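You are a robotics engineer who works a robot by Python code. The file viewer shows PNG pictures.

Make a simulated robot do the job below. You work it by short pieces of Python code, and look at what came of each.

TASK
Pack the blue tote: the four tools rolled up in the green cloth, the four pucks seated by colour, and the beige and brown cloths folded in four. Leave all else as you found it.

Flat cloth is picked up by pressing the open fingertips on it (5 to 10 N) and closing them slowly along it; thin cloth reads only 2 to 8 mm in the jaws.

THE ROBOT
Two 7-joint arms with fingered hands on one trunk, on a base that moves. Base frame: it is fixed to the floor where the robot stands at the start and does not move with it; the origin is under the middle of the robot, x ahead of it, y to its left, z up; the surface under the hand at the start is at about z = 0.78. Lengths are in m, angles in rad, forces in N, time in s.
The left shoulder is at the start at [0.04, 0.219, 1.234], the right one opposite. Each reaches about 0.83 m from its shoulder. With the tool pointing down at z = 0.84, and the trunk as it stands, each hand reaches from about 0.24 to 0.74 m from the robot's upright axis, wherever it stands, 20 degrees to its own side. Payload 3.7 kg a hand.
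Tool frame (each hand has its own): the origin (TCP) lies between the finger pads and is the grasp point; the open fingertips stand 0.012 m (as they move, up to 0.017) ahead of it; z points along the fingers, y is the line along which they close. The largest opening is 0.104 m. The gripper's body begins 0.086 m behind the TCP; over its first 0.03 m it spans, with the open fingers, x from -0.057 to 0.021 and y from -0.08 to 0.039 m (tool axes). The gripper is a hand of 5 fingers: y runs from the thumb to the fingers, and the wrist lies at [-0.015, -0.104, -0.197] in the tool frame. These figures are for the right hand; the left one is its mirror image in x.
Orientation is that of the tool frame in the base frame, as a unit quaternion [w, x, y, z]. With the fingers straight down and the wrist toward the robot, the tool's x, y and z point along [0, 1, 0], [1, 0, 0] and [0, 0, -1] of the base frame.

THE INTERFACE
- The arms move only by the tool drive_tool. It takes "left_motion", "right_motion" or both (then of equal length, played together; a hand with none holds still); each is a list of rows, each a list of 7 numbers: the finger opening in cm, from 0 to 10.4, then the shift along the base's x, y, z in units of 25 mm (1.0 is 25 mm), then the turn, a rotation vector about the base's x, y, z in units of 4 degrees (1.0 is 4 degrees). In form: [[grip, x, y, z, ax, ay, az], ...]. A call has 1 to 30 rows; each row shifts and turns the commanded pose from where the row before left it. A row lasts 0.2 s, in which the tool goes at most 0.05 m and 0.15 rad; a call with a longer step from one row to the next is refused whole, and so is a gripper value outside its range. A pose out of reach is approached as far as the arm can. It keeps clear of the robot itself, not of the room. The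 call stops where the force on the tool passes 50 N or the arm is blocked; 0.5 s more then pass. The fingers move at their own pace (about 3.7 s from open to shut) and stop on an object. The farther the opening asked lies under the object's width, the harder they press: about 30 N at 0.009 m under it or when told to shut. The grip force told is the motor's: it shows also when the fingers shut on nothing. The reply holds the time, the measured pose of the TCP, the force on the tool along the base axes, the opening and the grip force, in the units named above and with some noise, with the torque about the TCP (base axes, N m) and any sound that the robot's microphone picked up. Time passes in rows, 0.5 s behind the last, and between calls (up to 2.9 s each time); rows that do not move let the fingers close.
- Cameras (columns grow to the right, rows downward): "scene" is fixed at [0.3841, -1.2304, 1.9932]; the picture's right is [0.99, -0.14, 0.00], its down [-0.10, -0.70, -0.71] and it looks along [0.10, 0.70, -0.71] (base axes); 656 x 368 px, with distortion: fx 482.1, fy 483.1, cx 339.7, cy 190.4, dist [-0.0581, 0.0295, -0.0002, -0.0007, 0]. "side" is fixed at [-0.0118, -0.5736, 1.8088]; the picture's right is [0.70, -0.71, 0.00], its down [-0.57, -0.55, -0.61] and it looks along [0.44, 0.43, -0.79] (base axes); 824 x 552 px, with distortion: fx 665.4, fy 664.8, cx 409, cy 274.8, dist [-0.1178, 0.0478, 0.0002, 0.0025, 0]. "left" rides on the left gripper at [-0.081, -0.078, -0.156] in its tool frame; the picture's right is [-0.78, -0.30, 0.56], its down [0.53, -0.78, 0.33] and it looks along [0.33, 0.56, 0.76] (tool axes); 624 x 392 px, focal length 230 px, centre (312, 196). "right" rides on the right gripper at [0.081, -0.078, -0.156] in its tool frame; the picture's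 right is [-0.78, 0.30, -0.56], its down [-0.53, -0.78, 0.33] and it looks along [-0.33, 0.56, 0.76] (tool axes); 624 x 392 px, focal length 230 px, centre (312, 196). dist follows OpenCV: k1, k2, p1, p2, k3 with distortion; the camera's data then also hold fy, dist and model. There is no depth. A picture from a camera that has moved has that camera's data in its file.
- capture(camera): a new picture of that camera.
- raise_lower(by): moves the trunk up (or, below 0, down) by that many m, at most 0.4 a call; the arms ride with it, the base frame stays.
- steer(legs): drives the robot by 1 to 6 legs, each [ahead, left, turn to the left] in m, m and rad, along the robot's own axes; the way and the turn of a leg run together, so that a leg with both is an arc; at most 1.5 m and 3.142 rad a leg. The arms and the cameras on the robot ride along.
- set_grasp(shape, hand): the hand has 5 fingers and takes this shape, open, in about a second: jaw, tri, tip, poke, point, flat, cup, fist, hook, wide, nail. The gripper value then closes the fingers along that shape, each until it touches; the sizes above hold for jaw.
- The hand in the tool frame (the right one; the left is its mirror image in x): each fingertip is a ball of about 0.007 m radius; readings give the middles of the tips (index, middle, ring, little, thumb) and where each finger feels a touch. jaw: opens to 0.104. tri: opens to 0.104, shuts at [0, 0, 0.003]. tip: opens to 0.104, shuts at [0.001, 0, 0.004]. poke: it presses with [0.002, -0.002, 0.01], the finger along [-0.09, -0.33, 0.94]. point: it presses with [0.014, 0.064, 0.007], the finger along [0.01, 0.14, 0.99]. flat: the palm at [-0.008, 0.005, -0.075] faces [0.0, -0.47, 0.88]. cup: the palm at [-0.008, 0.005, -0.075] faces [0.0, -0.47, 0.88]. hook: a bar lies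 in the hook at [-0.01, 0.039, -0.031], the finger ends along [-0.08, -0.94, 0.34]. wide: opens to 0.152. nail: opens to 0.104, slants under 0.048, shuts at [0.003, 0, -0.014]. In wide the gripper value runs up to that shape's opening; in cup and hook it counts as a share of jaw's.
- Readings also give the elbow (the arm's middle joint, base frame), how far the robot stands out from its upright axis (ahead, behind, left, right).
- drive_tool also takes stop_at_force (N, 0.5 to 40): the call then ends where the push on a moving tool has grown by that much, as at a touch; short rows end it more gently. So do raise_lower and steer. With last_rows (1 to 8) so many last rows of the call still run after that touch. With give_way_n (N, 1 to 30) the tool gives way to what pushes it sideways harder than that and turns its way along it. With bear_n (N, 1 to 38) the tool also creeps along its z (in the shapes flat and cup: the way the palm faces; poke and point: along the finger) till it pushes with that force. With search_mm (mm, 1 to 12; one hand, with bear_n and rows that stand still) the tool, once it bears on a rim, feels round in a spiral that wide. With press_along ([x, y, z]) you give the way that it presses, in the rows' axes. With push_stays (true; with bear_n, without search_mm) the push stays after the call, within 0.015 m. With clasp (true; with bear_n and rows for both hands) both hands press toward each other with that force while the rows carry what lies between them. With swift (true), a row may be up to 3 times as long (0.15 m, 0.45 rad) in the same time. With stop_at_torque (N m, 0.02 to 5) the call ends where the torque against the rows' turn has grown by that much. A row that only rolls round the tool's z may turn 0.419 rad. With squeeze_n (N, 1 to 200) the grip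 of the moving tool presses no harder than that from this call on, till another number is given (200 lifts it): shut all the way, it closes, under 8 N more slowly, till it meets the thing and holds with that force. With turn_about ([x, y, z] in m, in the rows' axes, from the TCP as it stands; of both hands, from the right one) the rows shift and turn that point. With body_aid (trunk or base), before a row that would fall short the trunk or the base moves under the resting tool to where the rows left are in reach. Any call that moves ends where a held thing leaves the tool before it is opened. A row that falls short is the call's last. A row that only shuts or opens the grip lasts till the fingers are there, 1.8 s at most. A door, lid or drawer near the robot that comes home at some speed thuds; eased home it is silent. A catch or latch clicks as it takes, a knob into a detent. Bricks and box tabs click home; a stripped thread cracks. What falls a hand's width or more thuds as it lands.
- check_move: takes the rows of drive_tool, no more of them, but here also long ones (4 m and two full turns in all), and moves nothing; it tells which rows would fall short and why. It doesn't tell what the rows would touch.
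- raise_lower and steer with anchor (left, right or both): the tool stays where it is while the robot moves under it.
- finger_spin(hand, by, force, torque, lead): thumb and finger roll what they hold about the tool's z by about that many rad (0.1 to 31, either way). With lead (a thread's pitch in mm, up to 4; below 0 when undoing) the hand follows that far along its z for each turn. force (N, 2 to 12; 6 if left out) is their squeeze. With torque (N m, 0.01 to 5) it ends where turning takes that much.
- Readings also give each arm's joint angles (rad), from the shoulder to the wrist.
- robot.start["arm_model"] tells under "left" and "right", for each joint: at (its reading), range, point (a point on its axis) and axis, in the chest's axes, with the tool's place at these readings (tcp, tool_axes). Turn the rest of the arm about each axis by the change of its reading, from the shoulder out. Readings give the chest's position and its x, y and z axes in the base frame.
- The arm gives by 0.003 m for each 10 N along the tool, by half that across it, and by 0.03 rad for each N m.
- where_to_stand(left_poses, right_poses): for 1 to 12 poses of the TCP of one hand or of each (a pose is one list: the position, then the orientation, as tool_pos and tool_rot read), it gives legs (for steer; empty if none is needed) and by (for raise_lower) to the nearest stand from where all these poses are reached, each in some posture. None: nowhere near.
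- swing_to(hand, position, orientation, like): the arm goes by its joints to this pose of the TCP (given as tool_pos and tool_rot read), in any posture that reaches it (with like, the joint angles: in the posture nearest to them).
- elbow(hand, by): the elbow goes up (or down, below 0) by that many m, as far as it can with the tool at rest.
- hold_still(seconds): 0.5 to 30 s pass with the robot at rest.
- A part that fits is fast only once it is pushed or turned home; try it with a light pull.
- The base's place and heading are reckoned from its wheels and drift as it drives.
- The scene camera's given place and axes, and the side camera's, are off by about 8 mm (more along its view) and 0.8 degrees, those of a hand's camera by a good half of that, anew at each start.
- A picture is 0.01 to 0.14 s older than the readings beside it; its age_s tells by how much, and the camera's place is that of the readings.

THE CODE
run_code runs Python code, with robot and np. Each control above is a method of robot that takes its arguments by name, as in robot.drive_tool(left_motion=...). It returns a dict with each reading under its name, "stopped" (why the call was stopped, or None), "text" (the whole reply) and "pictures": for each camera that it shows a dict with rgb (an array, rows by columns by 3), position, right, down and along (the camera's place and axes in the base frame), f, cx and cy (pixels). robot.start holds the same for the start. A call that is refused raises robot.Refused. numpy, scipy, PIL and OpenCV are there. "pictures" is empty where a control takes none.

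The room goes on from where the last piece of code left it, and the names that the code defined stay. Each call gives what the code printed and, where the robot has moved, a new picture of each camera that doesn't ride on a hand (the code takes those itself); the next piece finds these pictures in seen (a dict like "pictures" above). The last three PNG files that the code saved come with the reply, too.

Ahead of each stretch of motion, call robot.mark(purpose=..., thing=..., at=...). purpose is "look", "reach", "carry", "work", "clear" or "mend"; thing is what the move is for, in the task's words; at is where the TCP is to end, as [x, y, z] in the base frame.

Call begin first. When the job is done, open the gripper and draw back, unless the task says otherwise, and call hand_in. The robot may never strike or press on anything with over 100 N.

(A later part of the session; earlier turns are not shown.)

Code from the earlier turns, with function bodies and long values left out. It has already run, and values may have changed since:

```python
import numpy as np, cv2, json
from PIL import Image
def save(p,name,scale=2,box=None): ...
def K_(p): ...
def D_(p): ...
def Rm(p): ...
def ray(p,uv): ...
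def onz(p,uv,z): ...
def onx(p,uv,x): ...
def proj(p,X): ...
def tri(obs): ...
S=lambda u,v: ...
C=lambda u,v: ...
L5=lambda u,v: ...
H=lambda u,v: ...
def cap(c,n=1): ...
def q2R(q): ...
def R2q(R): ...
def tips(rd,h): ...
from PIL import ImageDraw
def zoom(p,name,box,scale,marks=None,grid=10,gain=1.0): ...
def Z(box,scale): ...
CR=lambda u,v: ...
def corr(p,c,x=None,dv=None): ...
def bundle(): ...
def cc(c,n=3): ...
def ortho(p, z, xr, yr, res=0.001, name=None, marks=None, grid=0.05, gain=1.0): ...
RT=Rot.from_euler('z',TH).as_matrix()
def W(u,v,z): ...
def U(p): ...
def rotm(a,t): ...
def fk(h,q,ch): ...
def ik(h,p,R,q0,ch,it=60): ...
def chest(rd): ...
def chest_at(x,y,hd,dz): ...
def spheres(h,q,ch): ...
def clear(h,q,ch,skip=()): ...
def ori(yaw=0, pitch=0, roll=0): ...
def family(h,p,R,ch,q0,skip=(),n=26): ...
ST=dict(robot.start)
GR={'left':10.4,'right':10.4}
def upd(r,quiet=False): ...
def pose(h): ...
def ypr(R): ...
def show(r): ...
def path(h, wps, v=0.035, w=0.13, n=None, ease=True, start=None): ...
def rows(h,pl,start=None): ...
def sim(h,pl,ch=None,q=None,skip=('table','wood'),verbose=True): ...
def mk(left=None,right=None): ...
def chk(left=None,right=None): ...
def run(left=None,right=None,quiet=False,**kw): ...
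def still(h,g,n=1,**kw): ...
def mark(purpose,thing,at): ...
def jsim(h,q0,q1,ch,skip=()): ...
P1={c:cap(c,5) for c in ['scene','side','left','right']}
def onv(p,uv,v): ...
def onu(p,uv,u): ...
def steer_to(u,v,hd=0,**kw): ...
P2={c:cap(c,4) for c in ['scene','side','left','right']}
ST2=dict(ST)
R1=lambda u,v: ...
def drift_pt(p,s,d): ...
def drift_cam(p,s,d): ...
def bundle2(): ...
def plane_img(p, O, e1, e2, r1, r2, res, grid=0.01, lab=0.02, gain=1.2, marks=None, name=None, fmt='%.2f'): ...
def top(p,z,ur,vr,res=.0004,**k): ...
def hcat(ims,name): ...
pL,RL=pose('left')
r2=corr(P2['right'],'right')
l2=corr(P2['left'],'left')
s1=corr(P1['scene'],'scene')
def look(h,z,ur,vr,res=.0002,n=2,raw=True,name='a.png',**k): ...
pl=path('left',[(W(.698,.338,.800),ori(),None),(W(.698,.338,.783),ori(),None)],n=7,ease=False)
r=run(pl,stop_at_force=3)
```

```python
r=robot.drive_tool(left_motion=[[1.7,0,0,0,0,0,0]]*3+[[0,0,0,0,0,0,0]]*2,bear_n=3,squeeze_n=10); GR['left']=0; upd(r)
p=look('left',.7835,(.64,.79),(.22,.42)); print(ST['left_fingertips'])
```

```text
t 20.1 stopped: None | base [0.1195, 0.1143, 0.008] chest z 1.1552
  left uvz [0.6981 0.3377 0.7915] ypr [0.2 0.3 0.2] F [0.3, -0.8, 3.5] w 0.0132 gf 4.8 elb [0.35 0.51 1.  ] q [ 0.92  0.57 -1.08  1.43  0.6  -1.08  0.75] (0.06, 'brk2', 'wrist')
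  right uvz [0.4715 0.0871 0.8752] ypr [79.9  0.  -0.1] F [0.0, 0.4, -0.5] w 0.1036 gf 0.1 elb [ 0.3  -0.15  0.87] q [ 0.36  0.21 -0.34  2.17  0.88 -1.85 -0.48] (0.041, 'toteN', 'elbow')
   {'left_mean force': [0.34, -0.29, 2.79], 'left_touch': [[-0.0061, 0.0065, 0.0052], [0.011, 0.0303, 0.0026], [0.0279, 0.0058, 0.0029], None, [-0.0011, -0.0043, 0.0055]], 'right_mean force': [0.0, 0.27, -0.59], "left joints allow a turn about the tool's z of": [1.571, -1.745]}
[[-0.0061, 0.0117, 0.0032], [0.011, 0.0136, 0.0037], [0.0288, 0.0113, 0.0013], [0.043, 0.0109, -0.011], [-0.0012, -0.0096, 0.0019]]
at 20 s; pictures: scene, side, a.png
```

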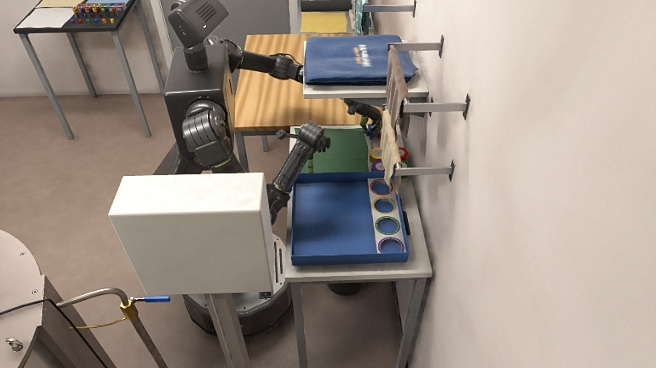

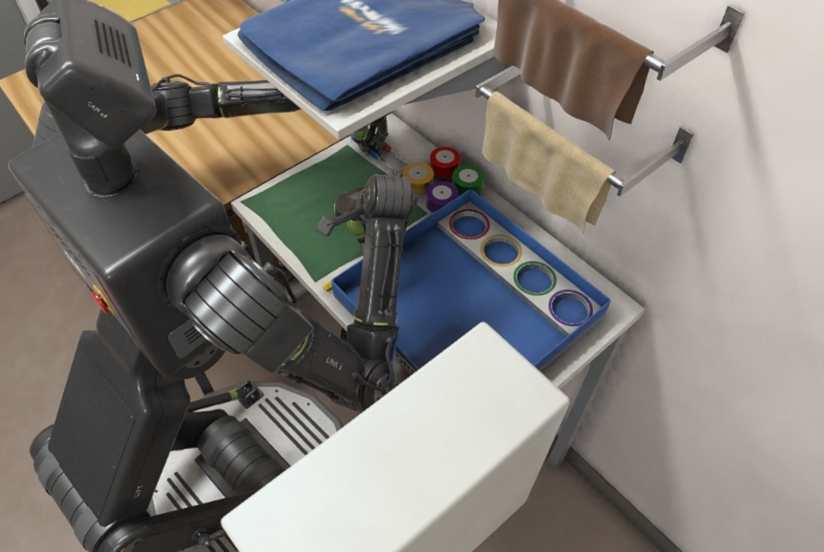

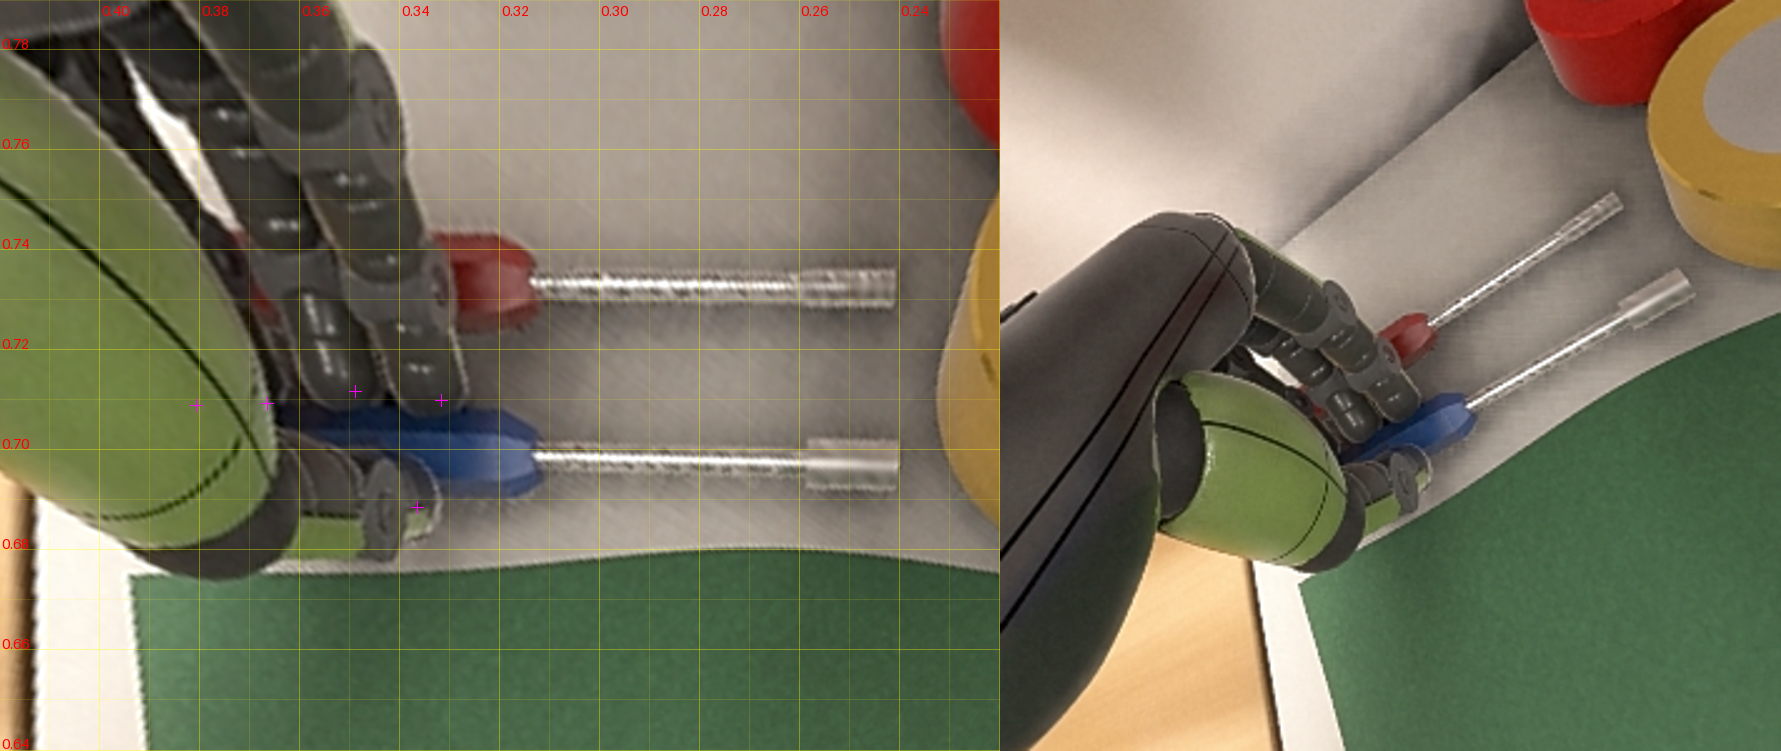

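```python
mark('carry','blue tool',W(.503,.285,.79))
p0,_=pose('left'); pl=path('left',[(p0+W(-.004,0,.02),ori(),0)],n=4)
r=run(pl)
p=look('left',.8035,(.64,.79),(.22,.42)); print(ST['left_fingertips'])
```

```text
t 21.6 stopped: stopped in row 4 (left hand): the held thing left the tool; the commanded pose is now the measured one | base [0.1195, 0.1143, 0.008] chest z 1.1551
  left uvz [0.6943 0.3382 0.8096] ypr [ 0.2 -0.5 -0. ] F [0.0, 0.1, -0.5] w 0.0062 gf 0.0 elb [0.35 0.52 1.  ] q [ 0.94  0.58 -1.06  1.47  0.63 -1.13  0.75] (0.042, 'brk2', 'wrist')
  right uvz [0.4715 0.0873 0.8752] ypr [79.9  0.  -0.1] F [0.0, 0.1, -0.4] w 0.1036 gf 0.0 elb [ 0.3  -0.15  0.87] q [ 0.36  0.21 -0.34  2.17  0.88 -1.85 -0.48] (0.041, 'toteN', 'elbow')
   {"left joints allow a turn about the tool's z of": [1.571, -1.92], 'stopped in row 4 (left hand)': 'the held thing left the tool; the commanded pose is now the measured one'}
[[-0.0054, 0.0091, 0.003], [0.0107, 0.0091, 0.0041], [0.0282, 0.0071, -0.0003], [0.0434, 0.0074, -0.0116], [0.0002, -0.0086, 0.0022]]
at 22 s; pictures: scene, side, a.png
```

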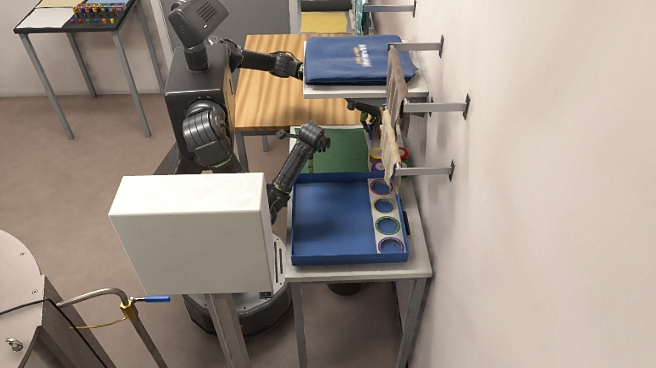

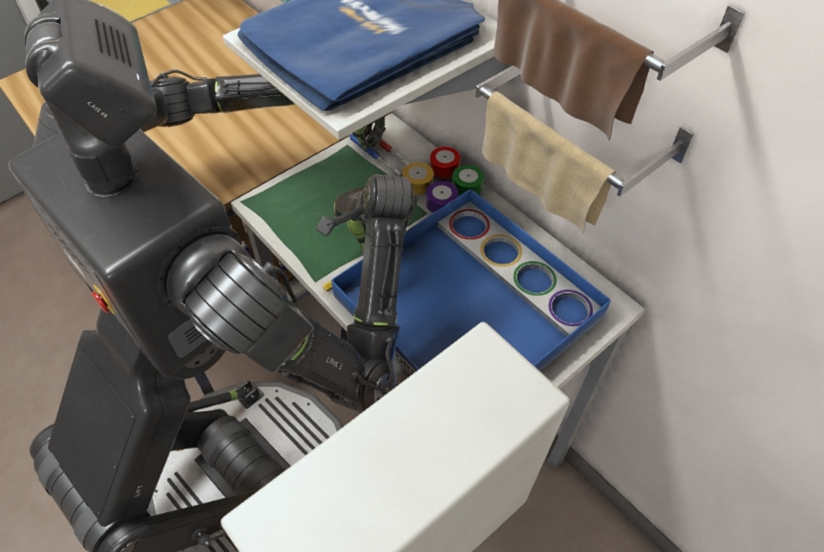

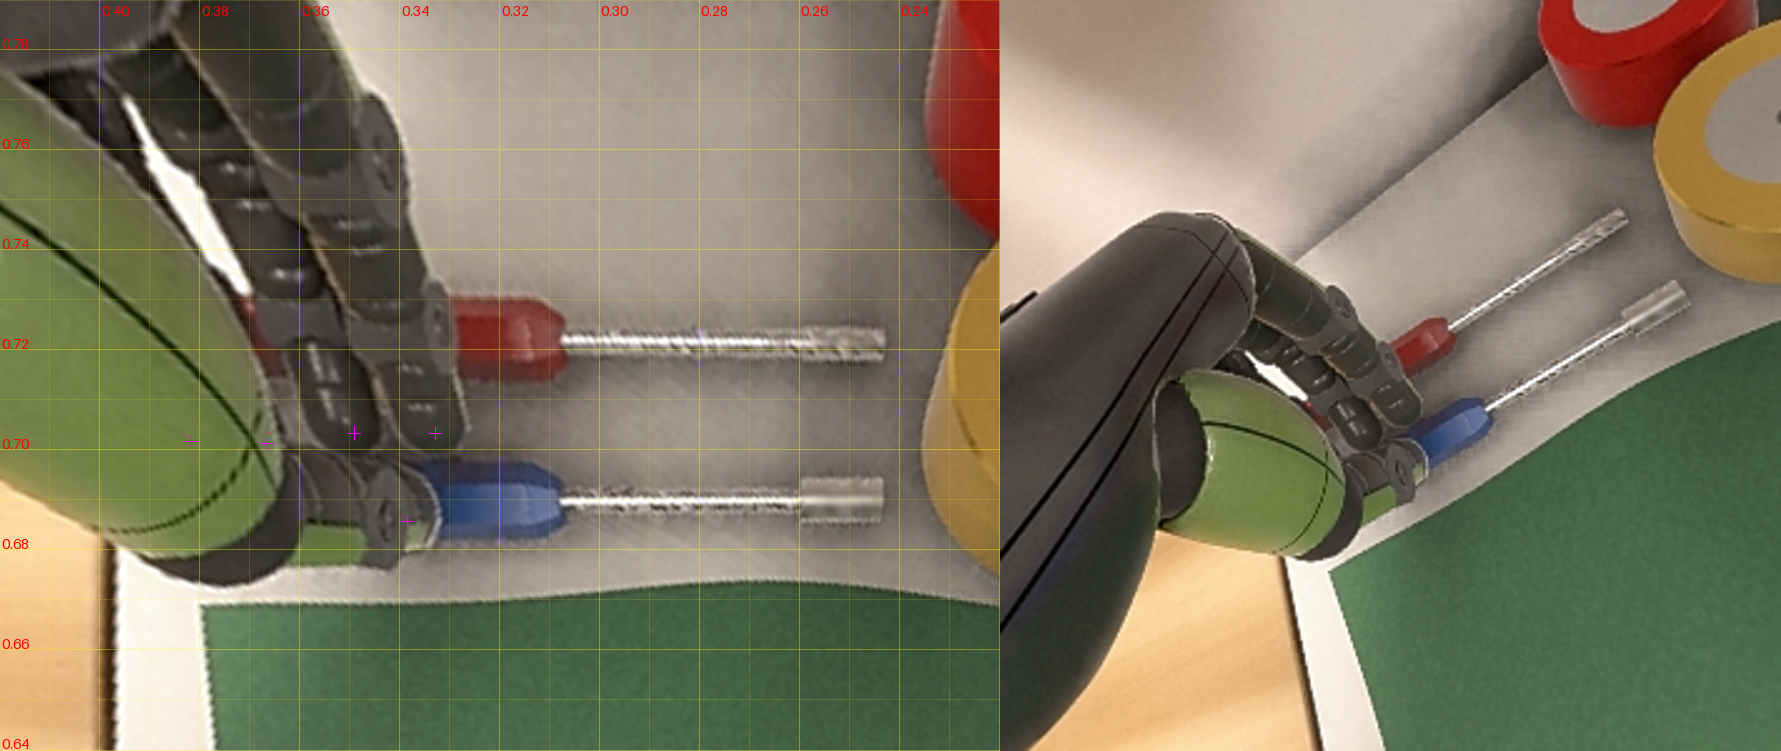

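```python
pr=cc('right',3); pL,RL=pose('left')
im1=plane_img(pr,pL-0.006*RL[:,0],RL[:,1],RL[:,2],(-.08,.08),(-.13,.03),.00025,marks=tips(ST,'left'),gain=1.6,name='b.png')
mark('mend','red tool',W(.7355,.338,.786))
pl=path('left',[(W(.7355,.338,.806),ori(),2.3)],n=4,ease=False); chk(pl); r=run(pl)
pl=path('left',[(W(.7355,.338,.782),ori(),None)],n=5,ease=False)
r=run(pl,stop_at_force=4)
p=look('left',.7835,(.64,.79),(.22,.42)); print(ST['left_fingertips'])
```

```text
sim left 4 rows worst (0.042, 'brk2', 'wrist', 0) ikerr 0.0000 elbow [0.37 0.49 1.01] q [ 1.    0.47 -1.07  1.23  0.66 -1.05  0.64]
 check: ['every row is in reach']
t 23.0 stopped: None | base [0.1195, 0.1143, 0.008] chest z 1.1551
  left uvz [0.7357 0.3379 0.8063] ypr [ 0.2 -0.2 -0. ] F [-0.1, 0.2, -0.3] w 0.0208 gf 0.1 elb [0.37 0.49 1.01] q [ 1.    0.48 -1.06  1.25  0.66 -1.06  0.64] (0.042, 'brk2b', 'wrist')
  right uvz [0.4717 0.0871 0.8751] ypr [79.9  0.  -0.1] F [-0.2, 0.2, -0.3] w 0.1036 gf 0.1 elb [ 0.3  -0.15  0.87] q [ 0.36  0.21 -0.34  2.18  0.88 -1.85 -0.48] (0.04, 'toteN', 'elbow')
   {"left joints allow a turn about the tool's z of": [1.222, -1.396]}
t 24.6 stopped: stopped in row 5 (left hand): the force on the tool changed by as much as was asked; the commanded pose now lies on the row's line, as far along as the tool got | base [0.1195, 0.1143, 0.008] chest z 1.1551
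  left uvz [0.7356 0.3375 0.7875] ypr [-0.3  0.2  0. ] F [-0.3, 0.0, 0.9] w 0.0212 gf 0.0 elb [0.37 0.49 1.  ] q [ 0.97  0.47 -1.06  1.22  0.64 -1.01  0.64] (0.05, 'wall', 'knuckle')
  right uvz [0.4718 0.0872 0.8751] ypr [79.9  0.  -0.1] F [-0.1, 0.1, -0.4] w 0.1036 gf 0.0 elb [ 0.3  -0.15  0.87] q [ 0.36  0.21 -0.34  2.17  0.88 -1.85 -0.48] (0.041, 'toteN', 'elbow')
   {'left_touch': [None, None, None, None, [-0.0033, -0.0229, 0.0112]], "left joints allow a turn about the tool's z of": [1.047, -1.396], 'stopped in row 5 (left hand)': "the force on the tool changed by as much as was asked; the commanded pose now lies on the row's line, as far along as the tool got"}
[[-0.0061, 0.0195, 0.0038], [0.0106, 0.0184, 0.0033], [0.0277, 0.0187, 0.0005], [0.0432, 0.0207, -0.0121], [-0.0001, -0.0197, 0.0023]]
at 25 s; pictures: scene, side, b.png, a.png
```

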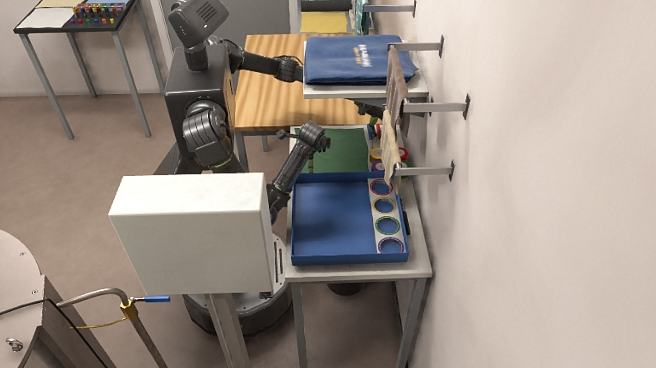

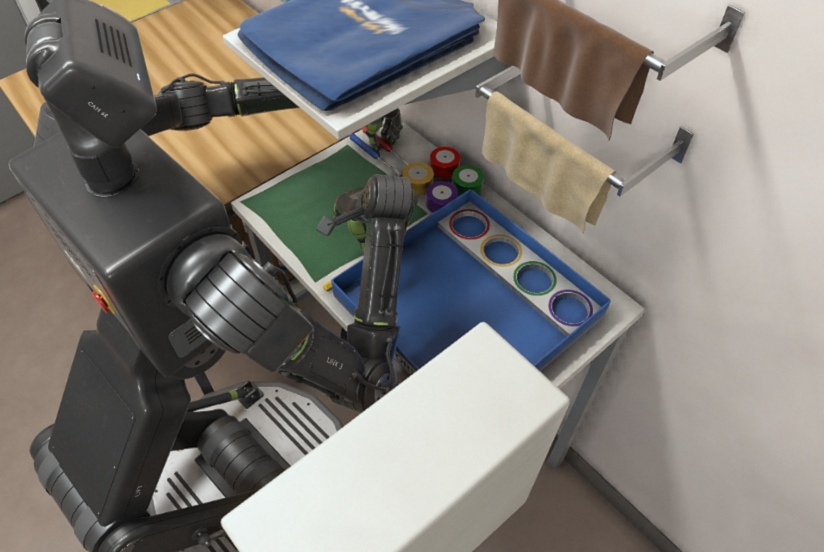

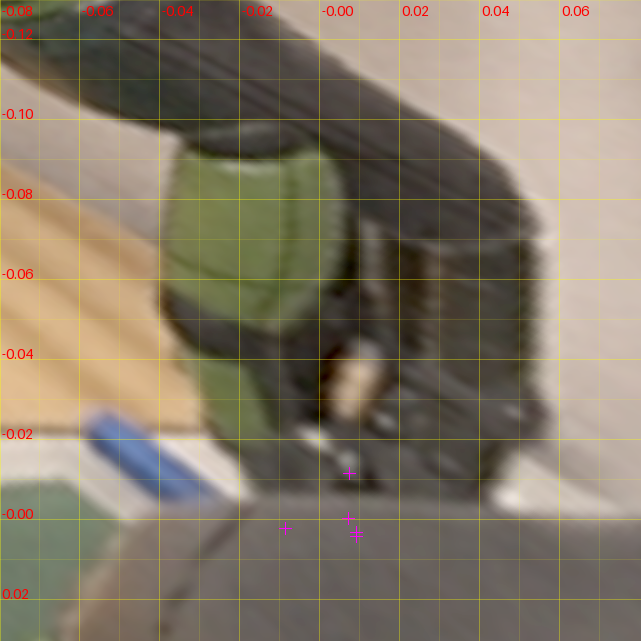

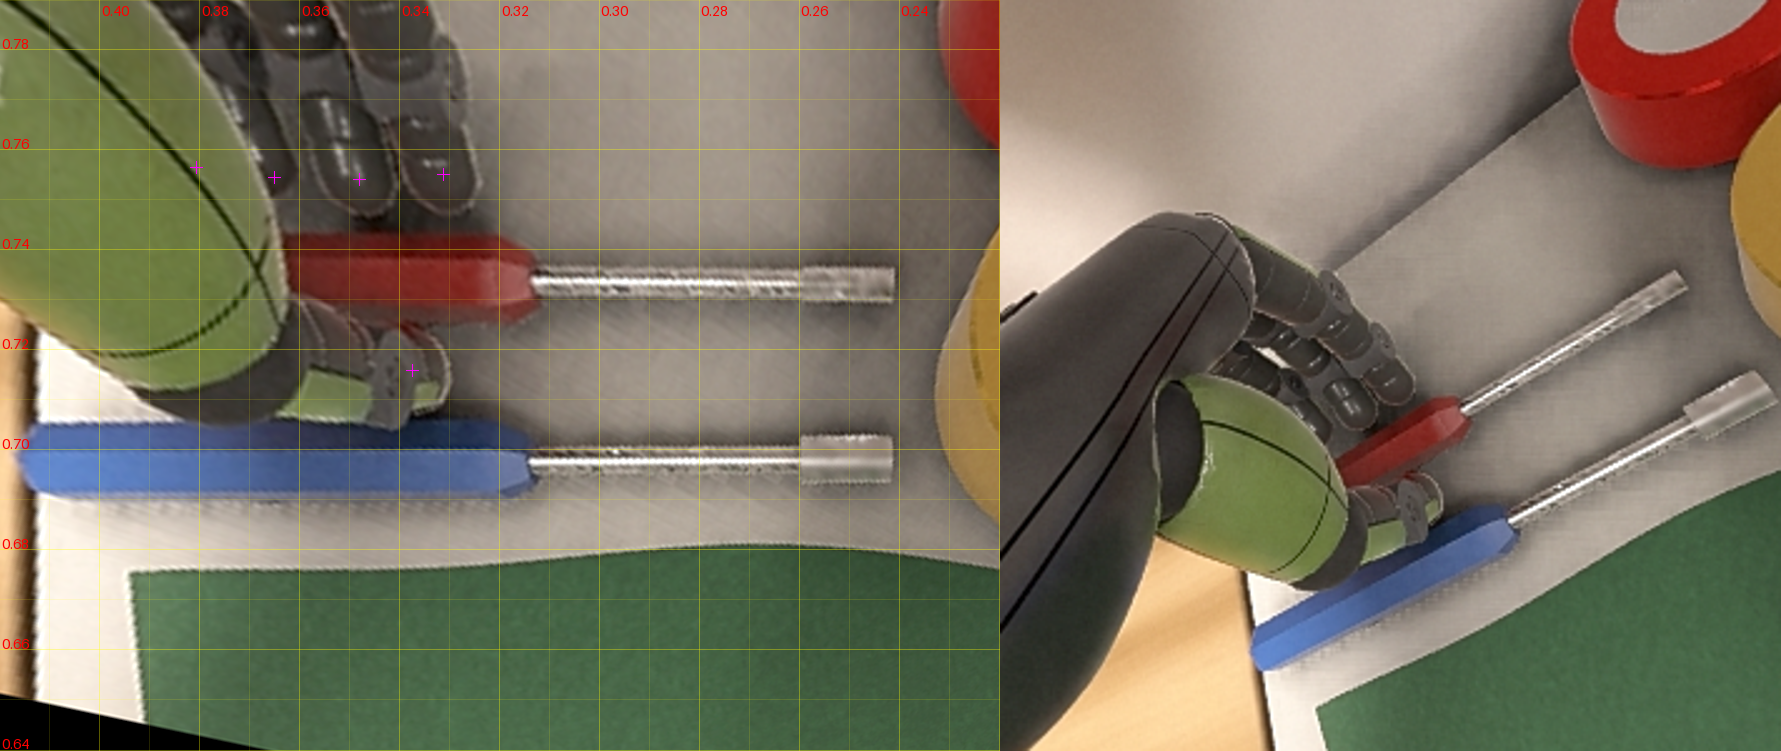

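```python
mark('reach','red tool',pose('left')[0])
r=still('left',0,1,squeeze_n=10); print(ST['left_fingertips'])
mark('carry','red tool',W(.519,.285,.79))
p0,_=pose('left'); pl=path('left',[(p0+W(0,0,.024),ori(),0)],n=4)
r=run(pl)
p=look('left',.8075,(.66,.81),(.22,.42)); print(ST['left_fingertips'])
```

```text
t 25.9 stopped: None | base [0.1195, 0.1143, 0.008] chest z 1.1551
  left uvz [0.7354 0.3379 0.7878] ypr [-0.3  0.3  0. ] F [0.1, 0.2, 2.1] w 0.01 gf 9.3 elb [0.37 0.49 1.  ] q [ 0.97  0.47 -1.06  1.22  0.64 -1.01  0.64] (0.05, 'wall', 'knuckle')
  right uvz [0.4715 0.0872 0.8752] ypr [79.9  0.  -0.1] F [0.1, 0.1, -0.3] w 0.1036 gf 0.1 elb [ 0.3  -0.15  0.87] q [ 0.36  0.21 -0.34  2.17  0.88 -1.85 -0.48] (0.041, 'toteN', 'elbow')
   {'left_mean force': [-0.11, -0.1, 1.81], 'left_touch': [[-0.0072, 0.0081, 0.0058], [0.0111, 0.0068, 0.006], [0.0284, 0.0042, 0.0027], None, [0.0002, -0.0083, 0.0061]], 'right_mean force': [-0.03, -0.05, -0.35], "left joints allow a turn about the tool's z of": [1.047, -1.396]}
[[-0.0068, 0.0128, 0.0042], [0.011, 0.012, 0.0038], [0.0281, 0.0098, 0.0], [0.0428, 0.0085, -0.0122], [-0.0013, -0.0129, 0.0027]]
t 27.1 stopped: stopped in row 4 (left hand): the held thing left the tool; the commanded pose is now the measured one | base [0.1195, 0.1143, 0.008] chest z 1.1551
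  left uvz [0.7355 0.3377 0.8116] ypr [0.2 0.2 0. ] F [0.1, -0.2, -0.4] w 0.0054 gf 0.1 elb [0.37 0.49 1.01] q [ 1.    0.48 -1.04  1.26  0.65 -1.08  0.65] (0.038, 'brk2', 'wrist')
  right uvz [0.4716 0.0872 0.8751] ypr [79.9  0.  -0.1] F [0.0, 0.2, -0.2] w 0.1036 gf 0.1 elb [ 0.3  -0.15  0.87] q [ 0.36  0.21 -0.34  2.17  0.88 -1.85 -0.48] (0.04, 'toteN', 'elbow')
   {"left joints allow a turn about the tool's z of": [1.222, -1.396], 'stopped in row 4 (left hand)': 'the held thing left the tool; the commanded pose is now the measured one'}
[[-0.0062, 0.008, 0.0039], [0.0106, 0.0093, 0.0046], [0.0285, 0.0041, -0.0002], [0.0429, 0.0067, -0.0119], [0.0001, -0.0072, 0.0013]]
at 27 s; pictures: scene, side, a.png
```

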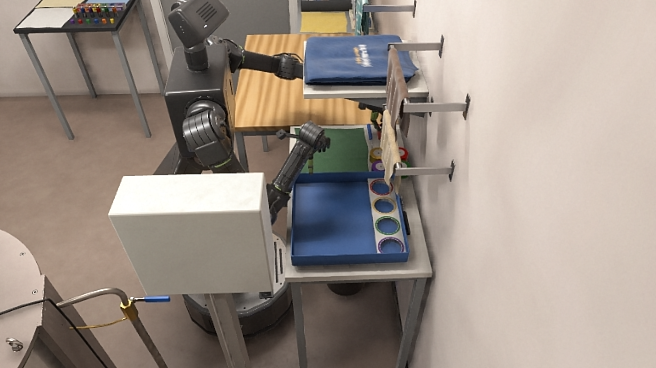

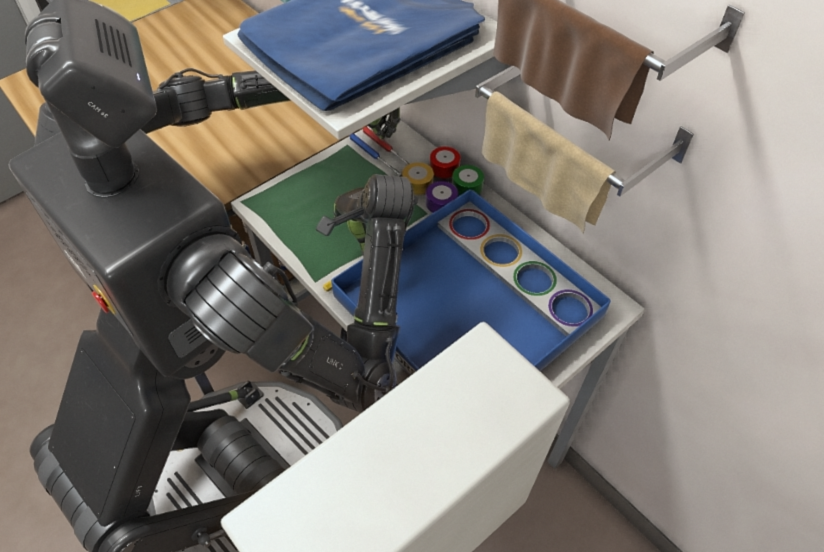

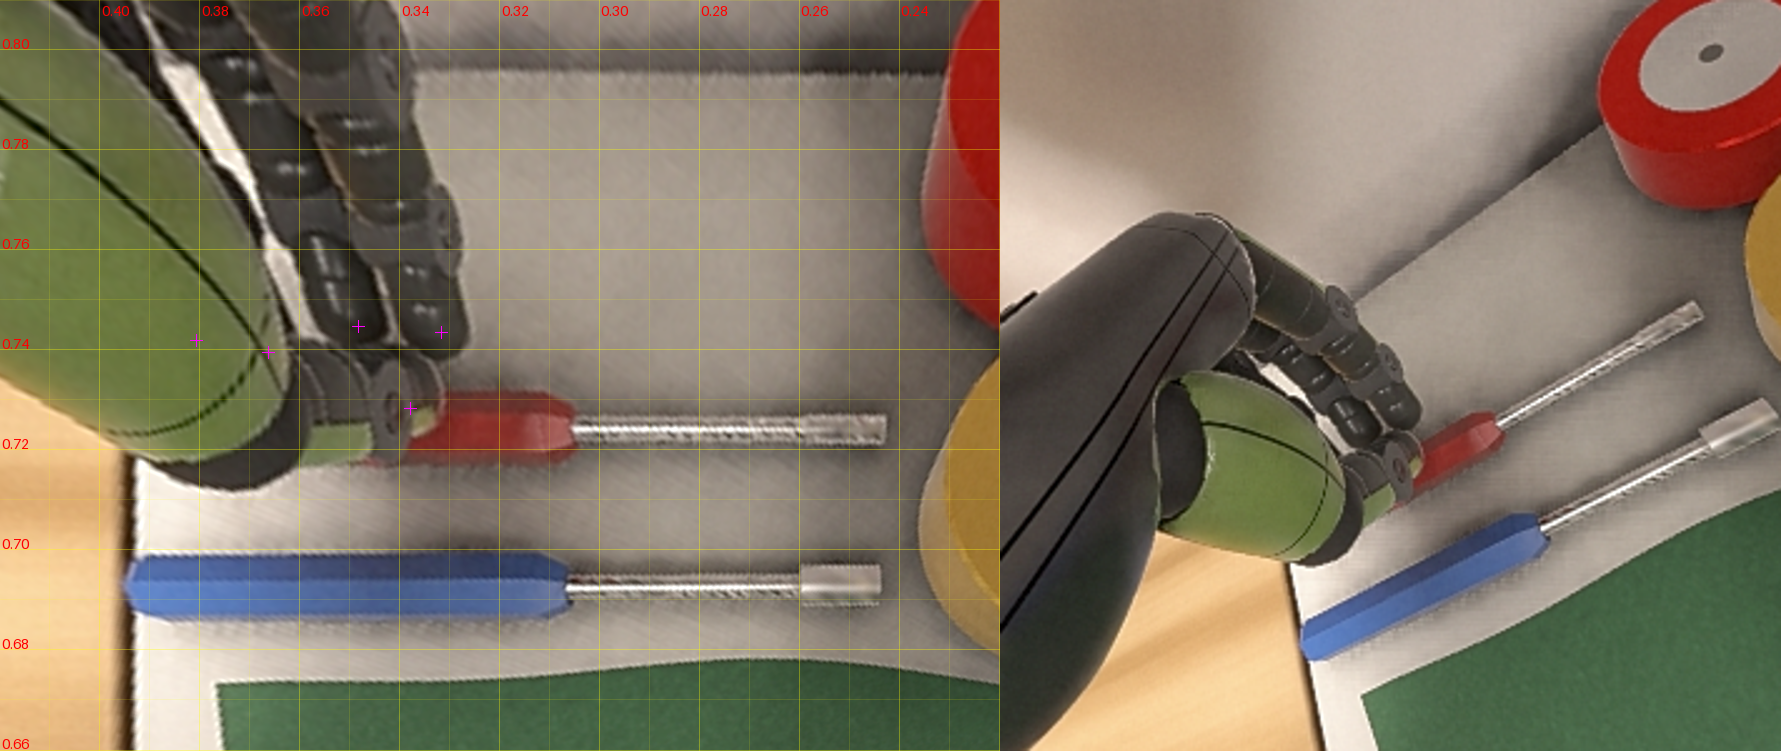

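```python
mark('mend','red tool',W(.735,.332,.78))
r=upd(robot.set_grasp(shape='nail',hand='left')); GR['left']=10.4
pl=path('left',[(W(.736,.334,.806),ori(),2.6)],n=2,ease=False); pl+= [pl[-1]]; r=run(pl)
print(ST['left_fingertips'])
p=look('left',.782,(.66,.81),(.22,.42))
pr=cc('right',3); pL,RL=pose('left')
im1=plane_img(pr,pL-0.003*RL[:,0],RL[:,1],RL[:,2],(-.08,.08),(-.13,.03),.00025,marks=tips(ST,'left'),gain=1.6)
ps=cc('side',4); hcat([im1,zoom(ps,None,(345,100,425,170),9,gain=1.5)],'b.png')
```

```text
t 28.1 stopped: None | base [0.1195, 0.1143, 0.008] chest z 1.1551
  left uvz [0.7351 0.3379 0.8112] ypr [0.2 0.2 0. ] F [0.1, 0.0, -0.1] w 0.0984 gf 0.0 elb [0.37 0.49 1.01] q [ 1.    0.48 -1.04  1.26  0.65 -1.08  0.65] (0.039, 'brk2', 'wrist')
  right uvz [0.4716 0.0872 0.8751] ypr [79.9  0.  -0.1] F [-0.1, 0.2, -0.2] w 0.1036 gf 0.1 elb [ 0.3  -0.15  0.87] q [ 0.36  0.21 -0.34  2.17  0.88 -1.85 -0.48] (0.04, 'toteN', 'elbow')
t 29.1 stopped: None | base [0.1195, 0.1143, 0.008] chest z 1.1551
  left uvz [0.736  0.3339 0.8066] ypr [0.2 0.2 0. ] F [0.5, 0.0, 0.2] w 0.0402 gf 0.0 elb [0.37 0.49 1.  ] q [ 0.99  0.47 -1.05  1.25  0.64 -1.07  0.65] (0.043, 'brk2b', 'wrist')
  right uvz [0.4716 0.0872 0.8751] ypr [79.9  0.  -0.1] F [-0.2, 0.2, -0.4] w 0.1036 gf 0.0 elb [ 0.3  -0.15  0.87] q [ 0.36  0.21 -0.34  2.17  0.88 -1.85 -0.48] (0.04, 'toteN', 'elbow')
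   {"left joints allow a turn about the tool's z of": [1.222, -1.396]}
[[-0.0016, 0.0267, -0.0139], [0.0077, -0.0029, -0.047], [0.0251, -0.0067, -0.0556], [0.0361, -0.0083, -0.0623], [-0.0015, -0.0257, -0.0148]]
at 29 s; pictures: scene, side, a.png, b.png
```

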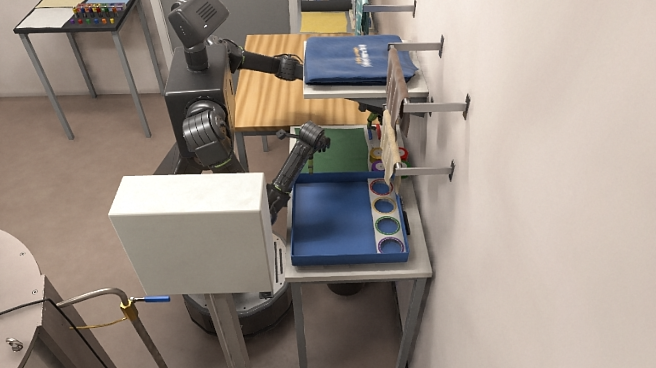

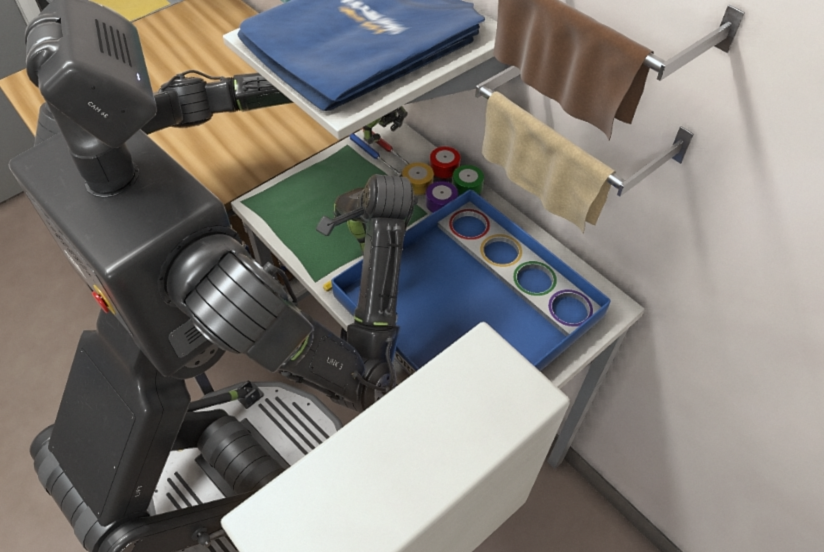

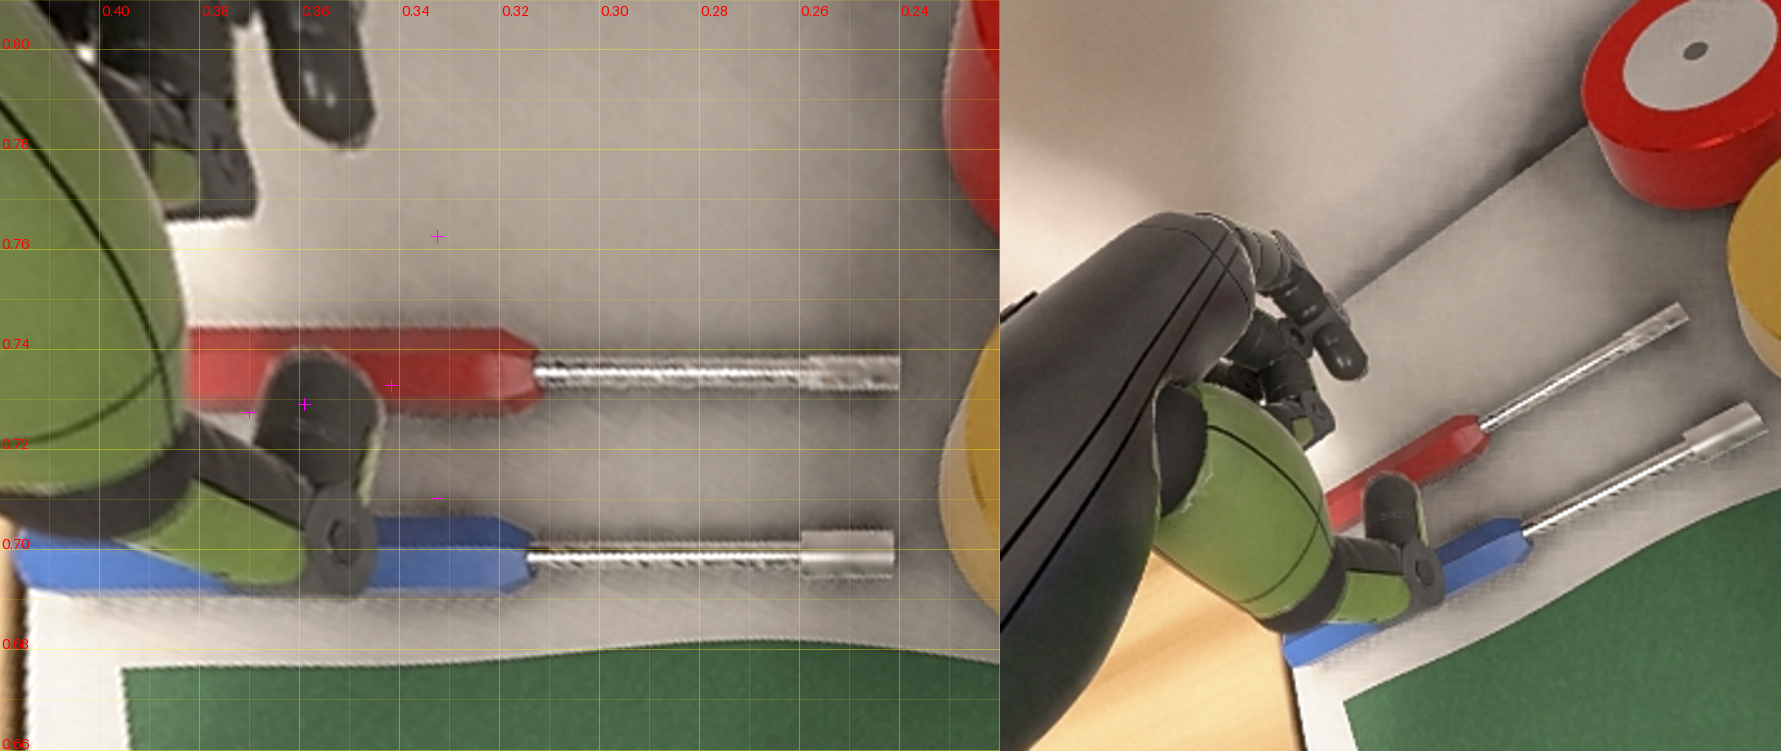

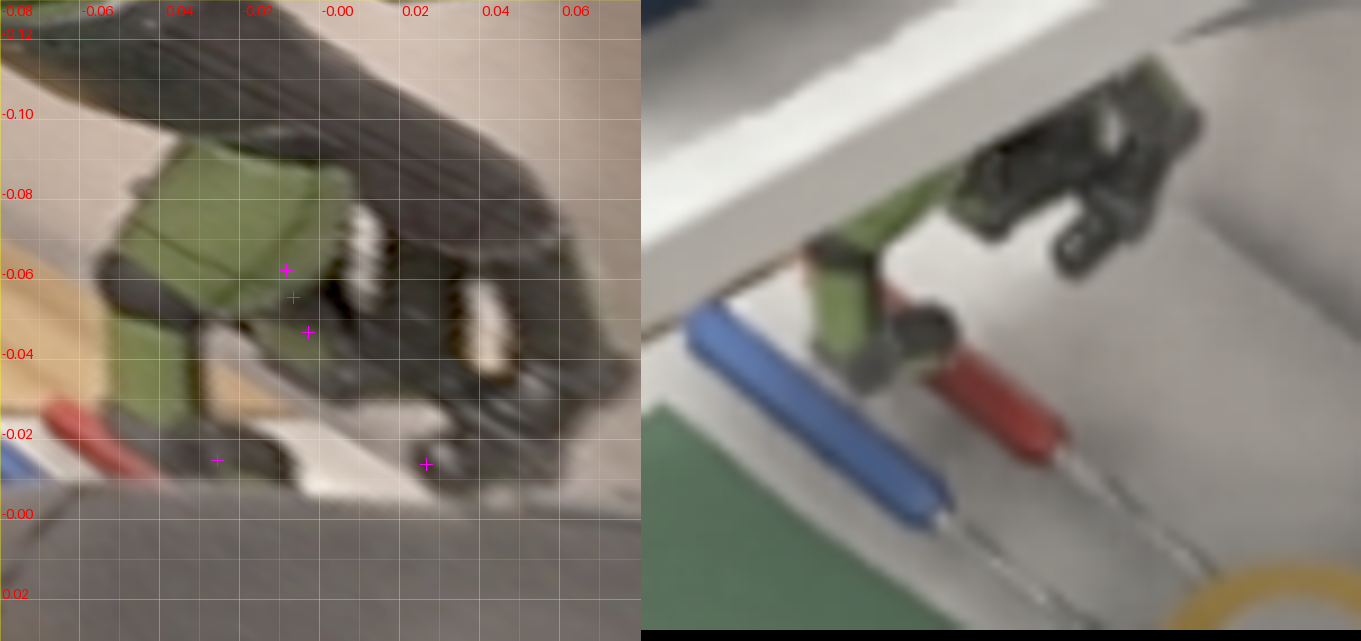

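```python
mark('work','red tool (push it apart from the blue one)',W(.775,.335,.7995))
pl=path('left',[(W(.7505,.335,.822),ori(0,15),5.6)],n=3,ease=False); chk(pl); r=run(pl)
r2_=robot.capture(camera='left'); print(ST['left_fingertips'],U(tips(ST,'left')))
p=look('left',.7835,(.66,.83),(.22,.42))
```

```text
sim left 3 rows worst (0.048, 'wall', 'knuckle', 0) ikerr 0.0000 elbow [0.35 0.5  0.99] q [ 0.9   0.53 -1.03  1.38  0.37 -0.9   0.83]
 check: ['every row is in reach']
t 30.7 stopped: None | base [0.1195, 0.1143, 0.008] chest z 1.1551
  left uvz [0.7502 0.3346 0.8216] ypr [-0.  14.9 -0.2] F [0.2, -0.1, -0.3] w 0.0556 gf 0.0 elb [0.35 0.5  0.99] q [ 0.89  0.53 -1.02  1.4   0.37 -0.9   0.82] (0.053, 'wall', 'knuckle')
  right uvz [0.4717 0.0872 0.8751] ypr [79.9  0.  -0.1] F [0.0, 0.1, -0.3] w 0.1036 gf 0.1 elb [ 0.3  -0.15  0.87] q [ 0.36  0.21 -0.34  2.17  0.88 -1.85 -0.48] (0.041, 'toteN', 'elbow')
   {"left joints allow a turn about the tool's z of": [1.571, -1.92]}
[[0.0001, 0.0349, -0.008], [0.0086, -0.0042, -0.0471], [0.0251, -0.0067, -0.0556], [0.0361, -0.0083, -0.0623], [0.0007, -0.0354, -0.0092]] [[0.7819 0.3347 0.8383]
 [0.7341 0.3433 0.866 ]
 [0.7295 0.3599 0.8735]
 [0.7262 0.3709 0.8796]
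 [0.7136 0.3353 0.8214]]
at 31 s; pictures: scene, side, a.png
```

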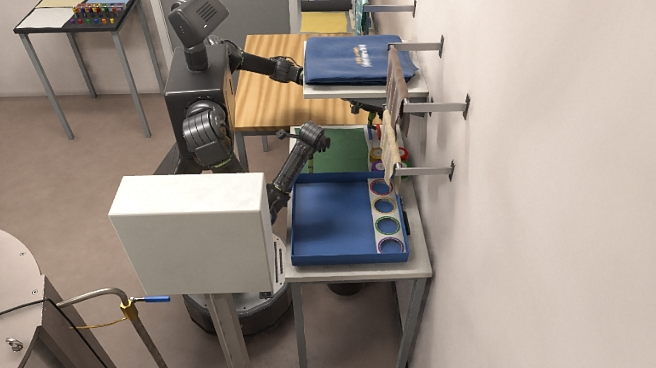

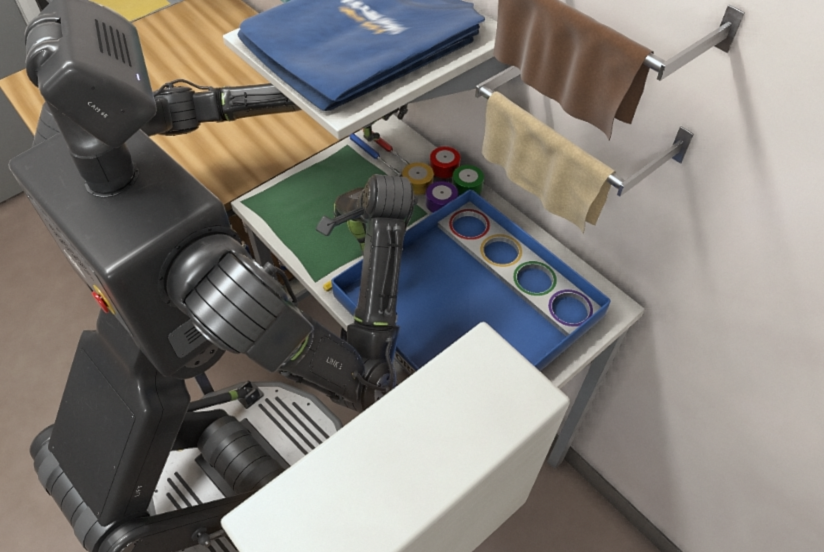

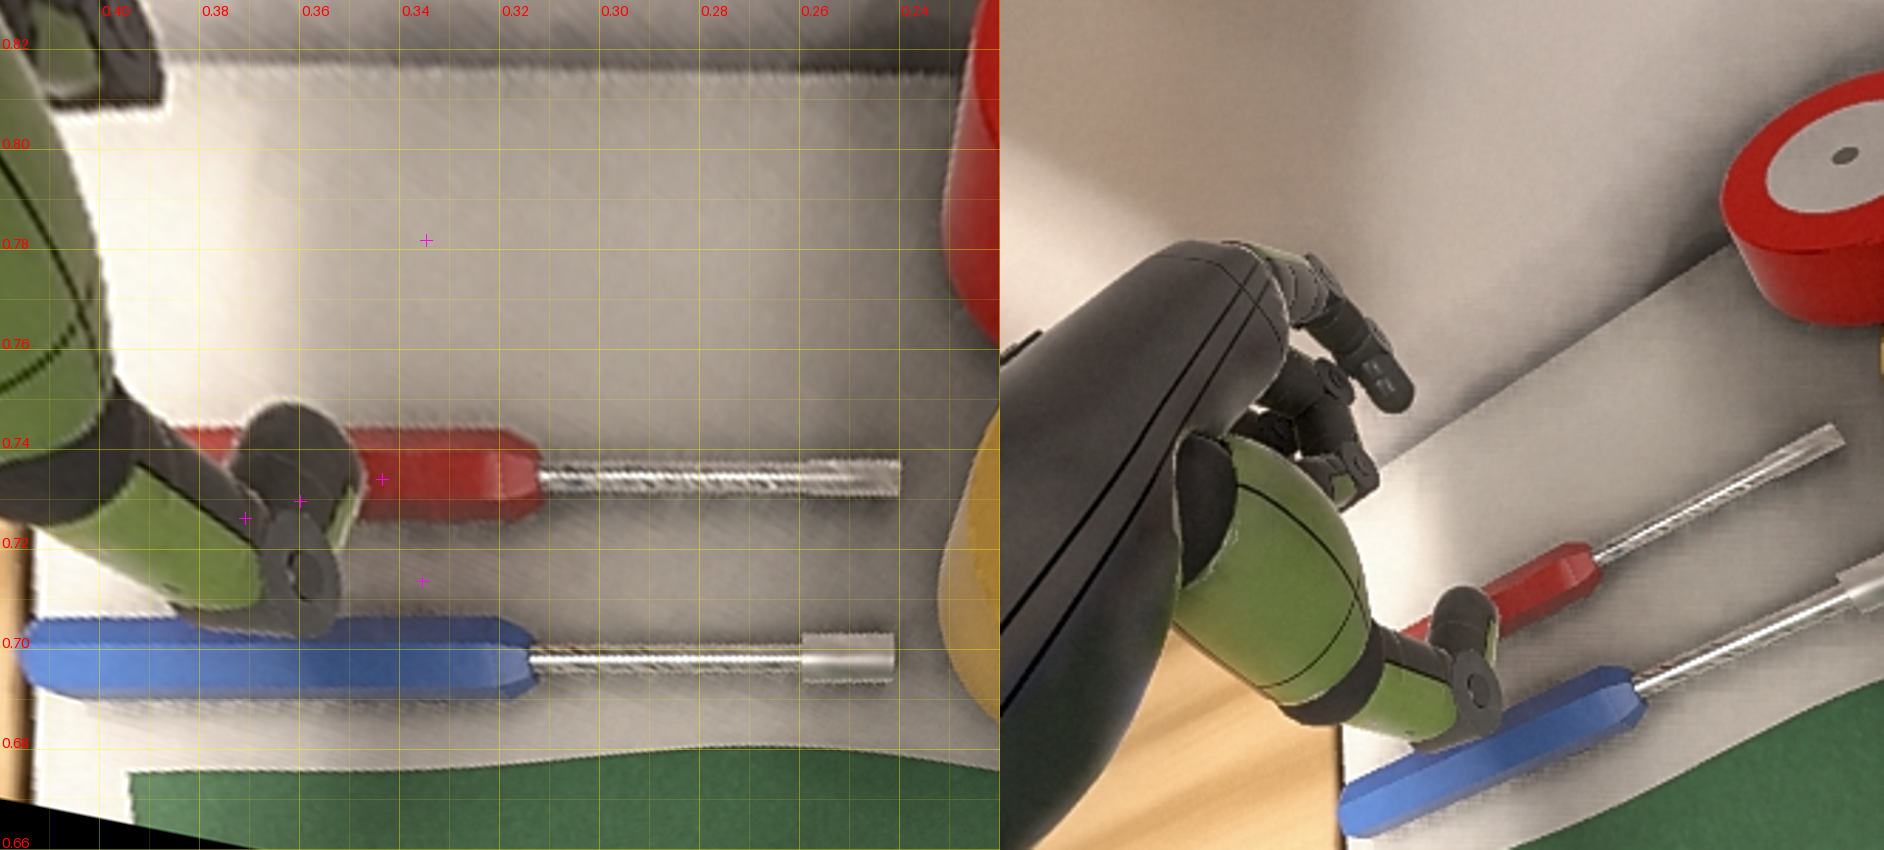

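```python
Rp=ori(-45,10); th=np.array(ST['left_fingertips'][4])
at=lambda pt,R,off:W(*pt)-R@np.array(off)
pl=path('left',[(at((.7185,.335,.803),Rp,th),Rp,None)],n=7); chk(pl); r=run(pl,quiet=True)
pl=path('left',[(at((.7185,.335,.7865),Rp,th),Rp,None)],n=4,ease=False); r=run(pl,stop_at_force=2.5)
print(U(tips(ST,'left')))
p=look('left',.7835,(.66,.83),(.22,.42))
```

```text
sim left 7 rows worst (0.033, 'wall', 'knuckle', 6) ikerr 0.0002 elbow [0.38 0.5  1.02] q [ 1.07  0.49 -1.17  0.96  1.62 -0.73 -0.7 ]
 check: ['every row is in reach']
t 33.7 stopped: None | base [0.1195, 0.1143, 0.008] chest z 1.1552
  left uvz [0.7428 0.3086 0.7838] ypr [-45.    9.7  -0.2] F [-0.2, 0.3, 0.8] w 0.0556 gf 0.0 elb [0.38 0.49 1.01] q [ 1.03  0.48 -1.13  0.94  1.6  -0.74 -0.73] (0.035, 'wall', 'knuckle')
  right uvz [0.4715 0.0872 0.8752] ypr [79.9  0.  -0.1] F [-0.1, 0.3, -0.4] w 0.1036 gf 0.1 elb [ 0.3  -0.15  0.87] q [ 0.36  0.21 -0.34  2.18  0.88 -1.85 -0.48] (0.041, 'toteN', 'elbow')
   {'left_touch': [None, None, None, None, [-0.0004, -0.0579, -0.0149]], "left joints allow a turn about the tool's z of": [0.349, -0.175]}
[[0.7662 0.2853 0.7976]
 [0.7404 0.3233 0.8295]
 [0.7493 0.3377 0.8374]
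 [0.7552 0.3474 0.8437]
 [0.7175 0.3349 0.7869]]
at 34 s; pictures: scene, side, a.png
```

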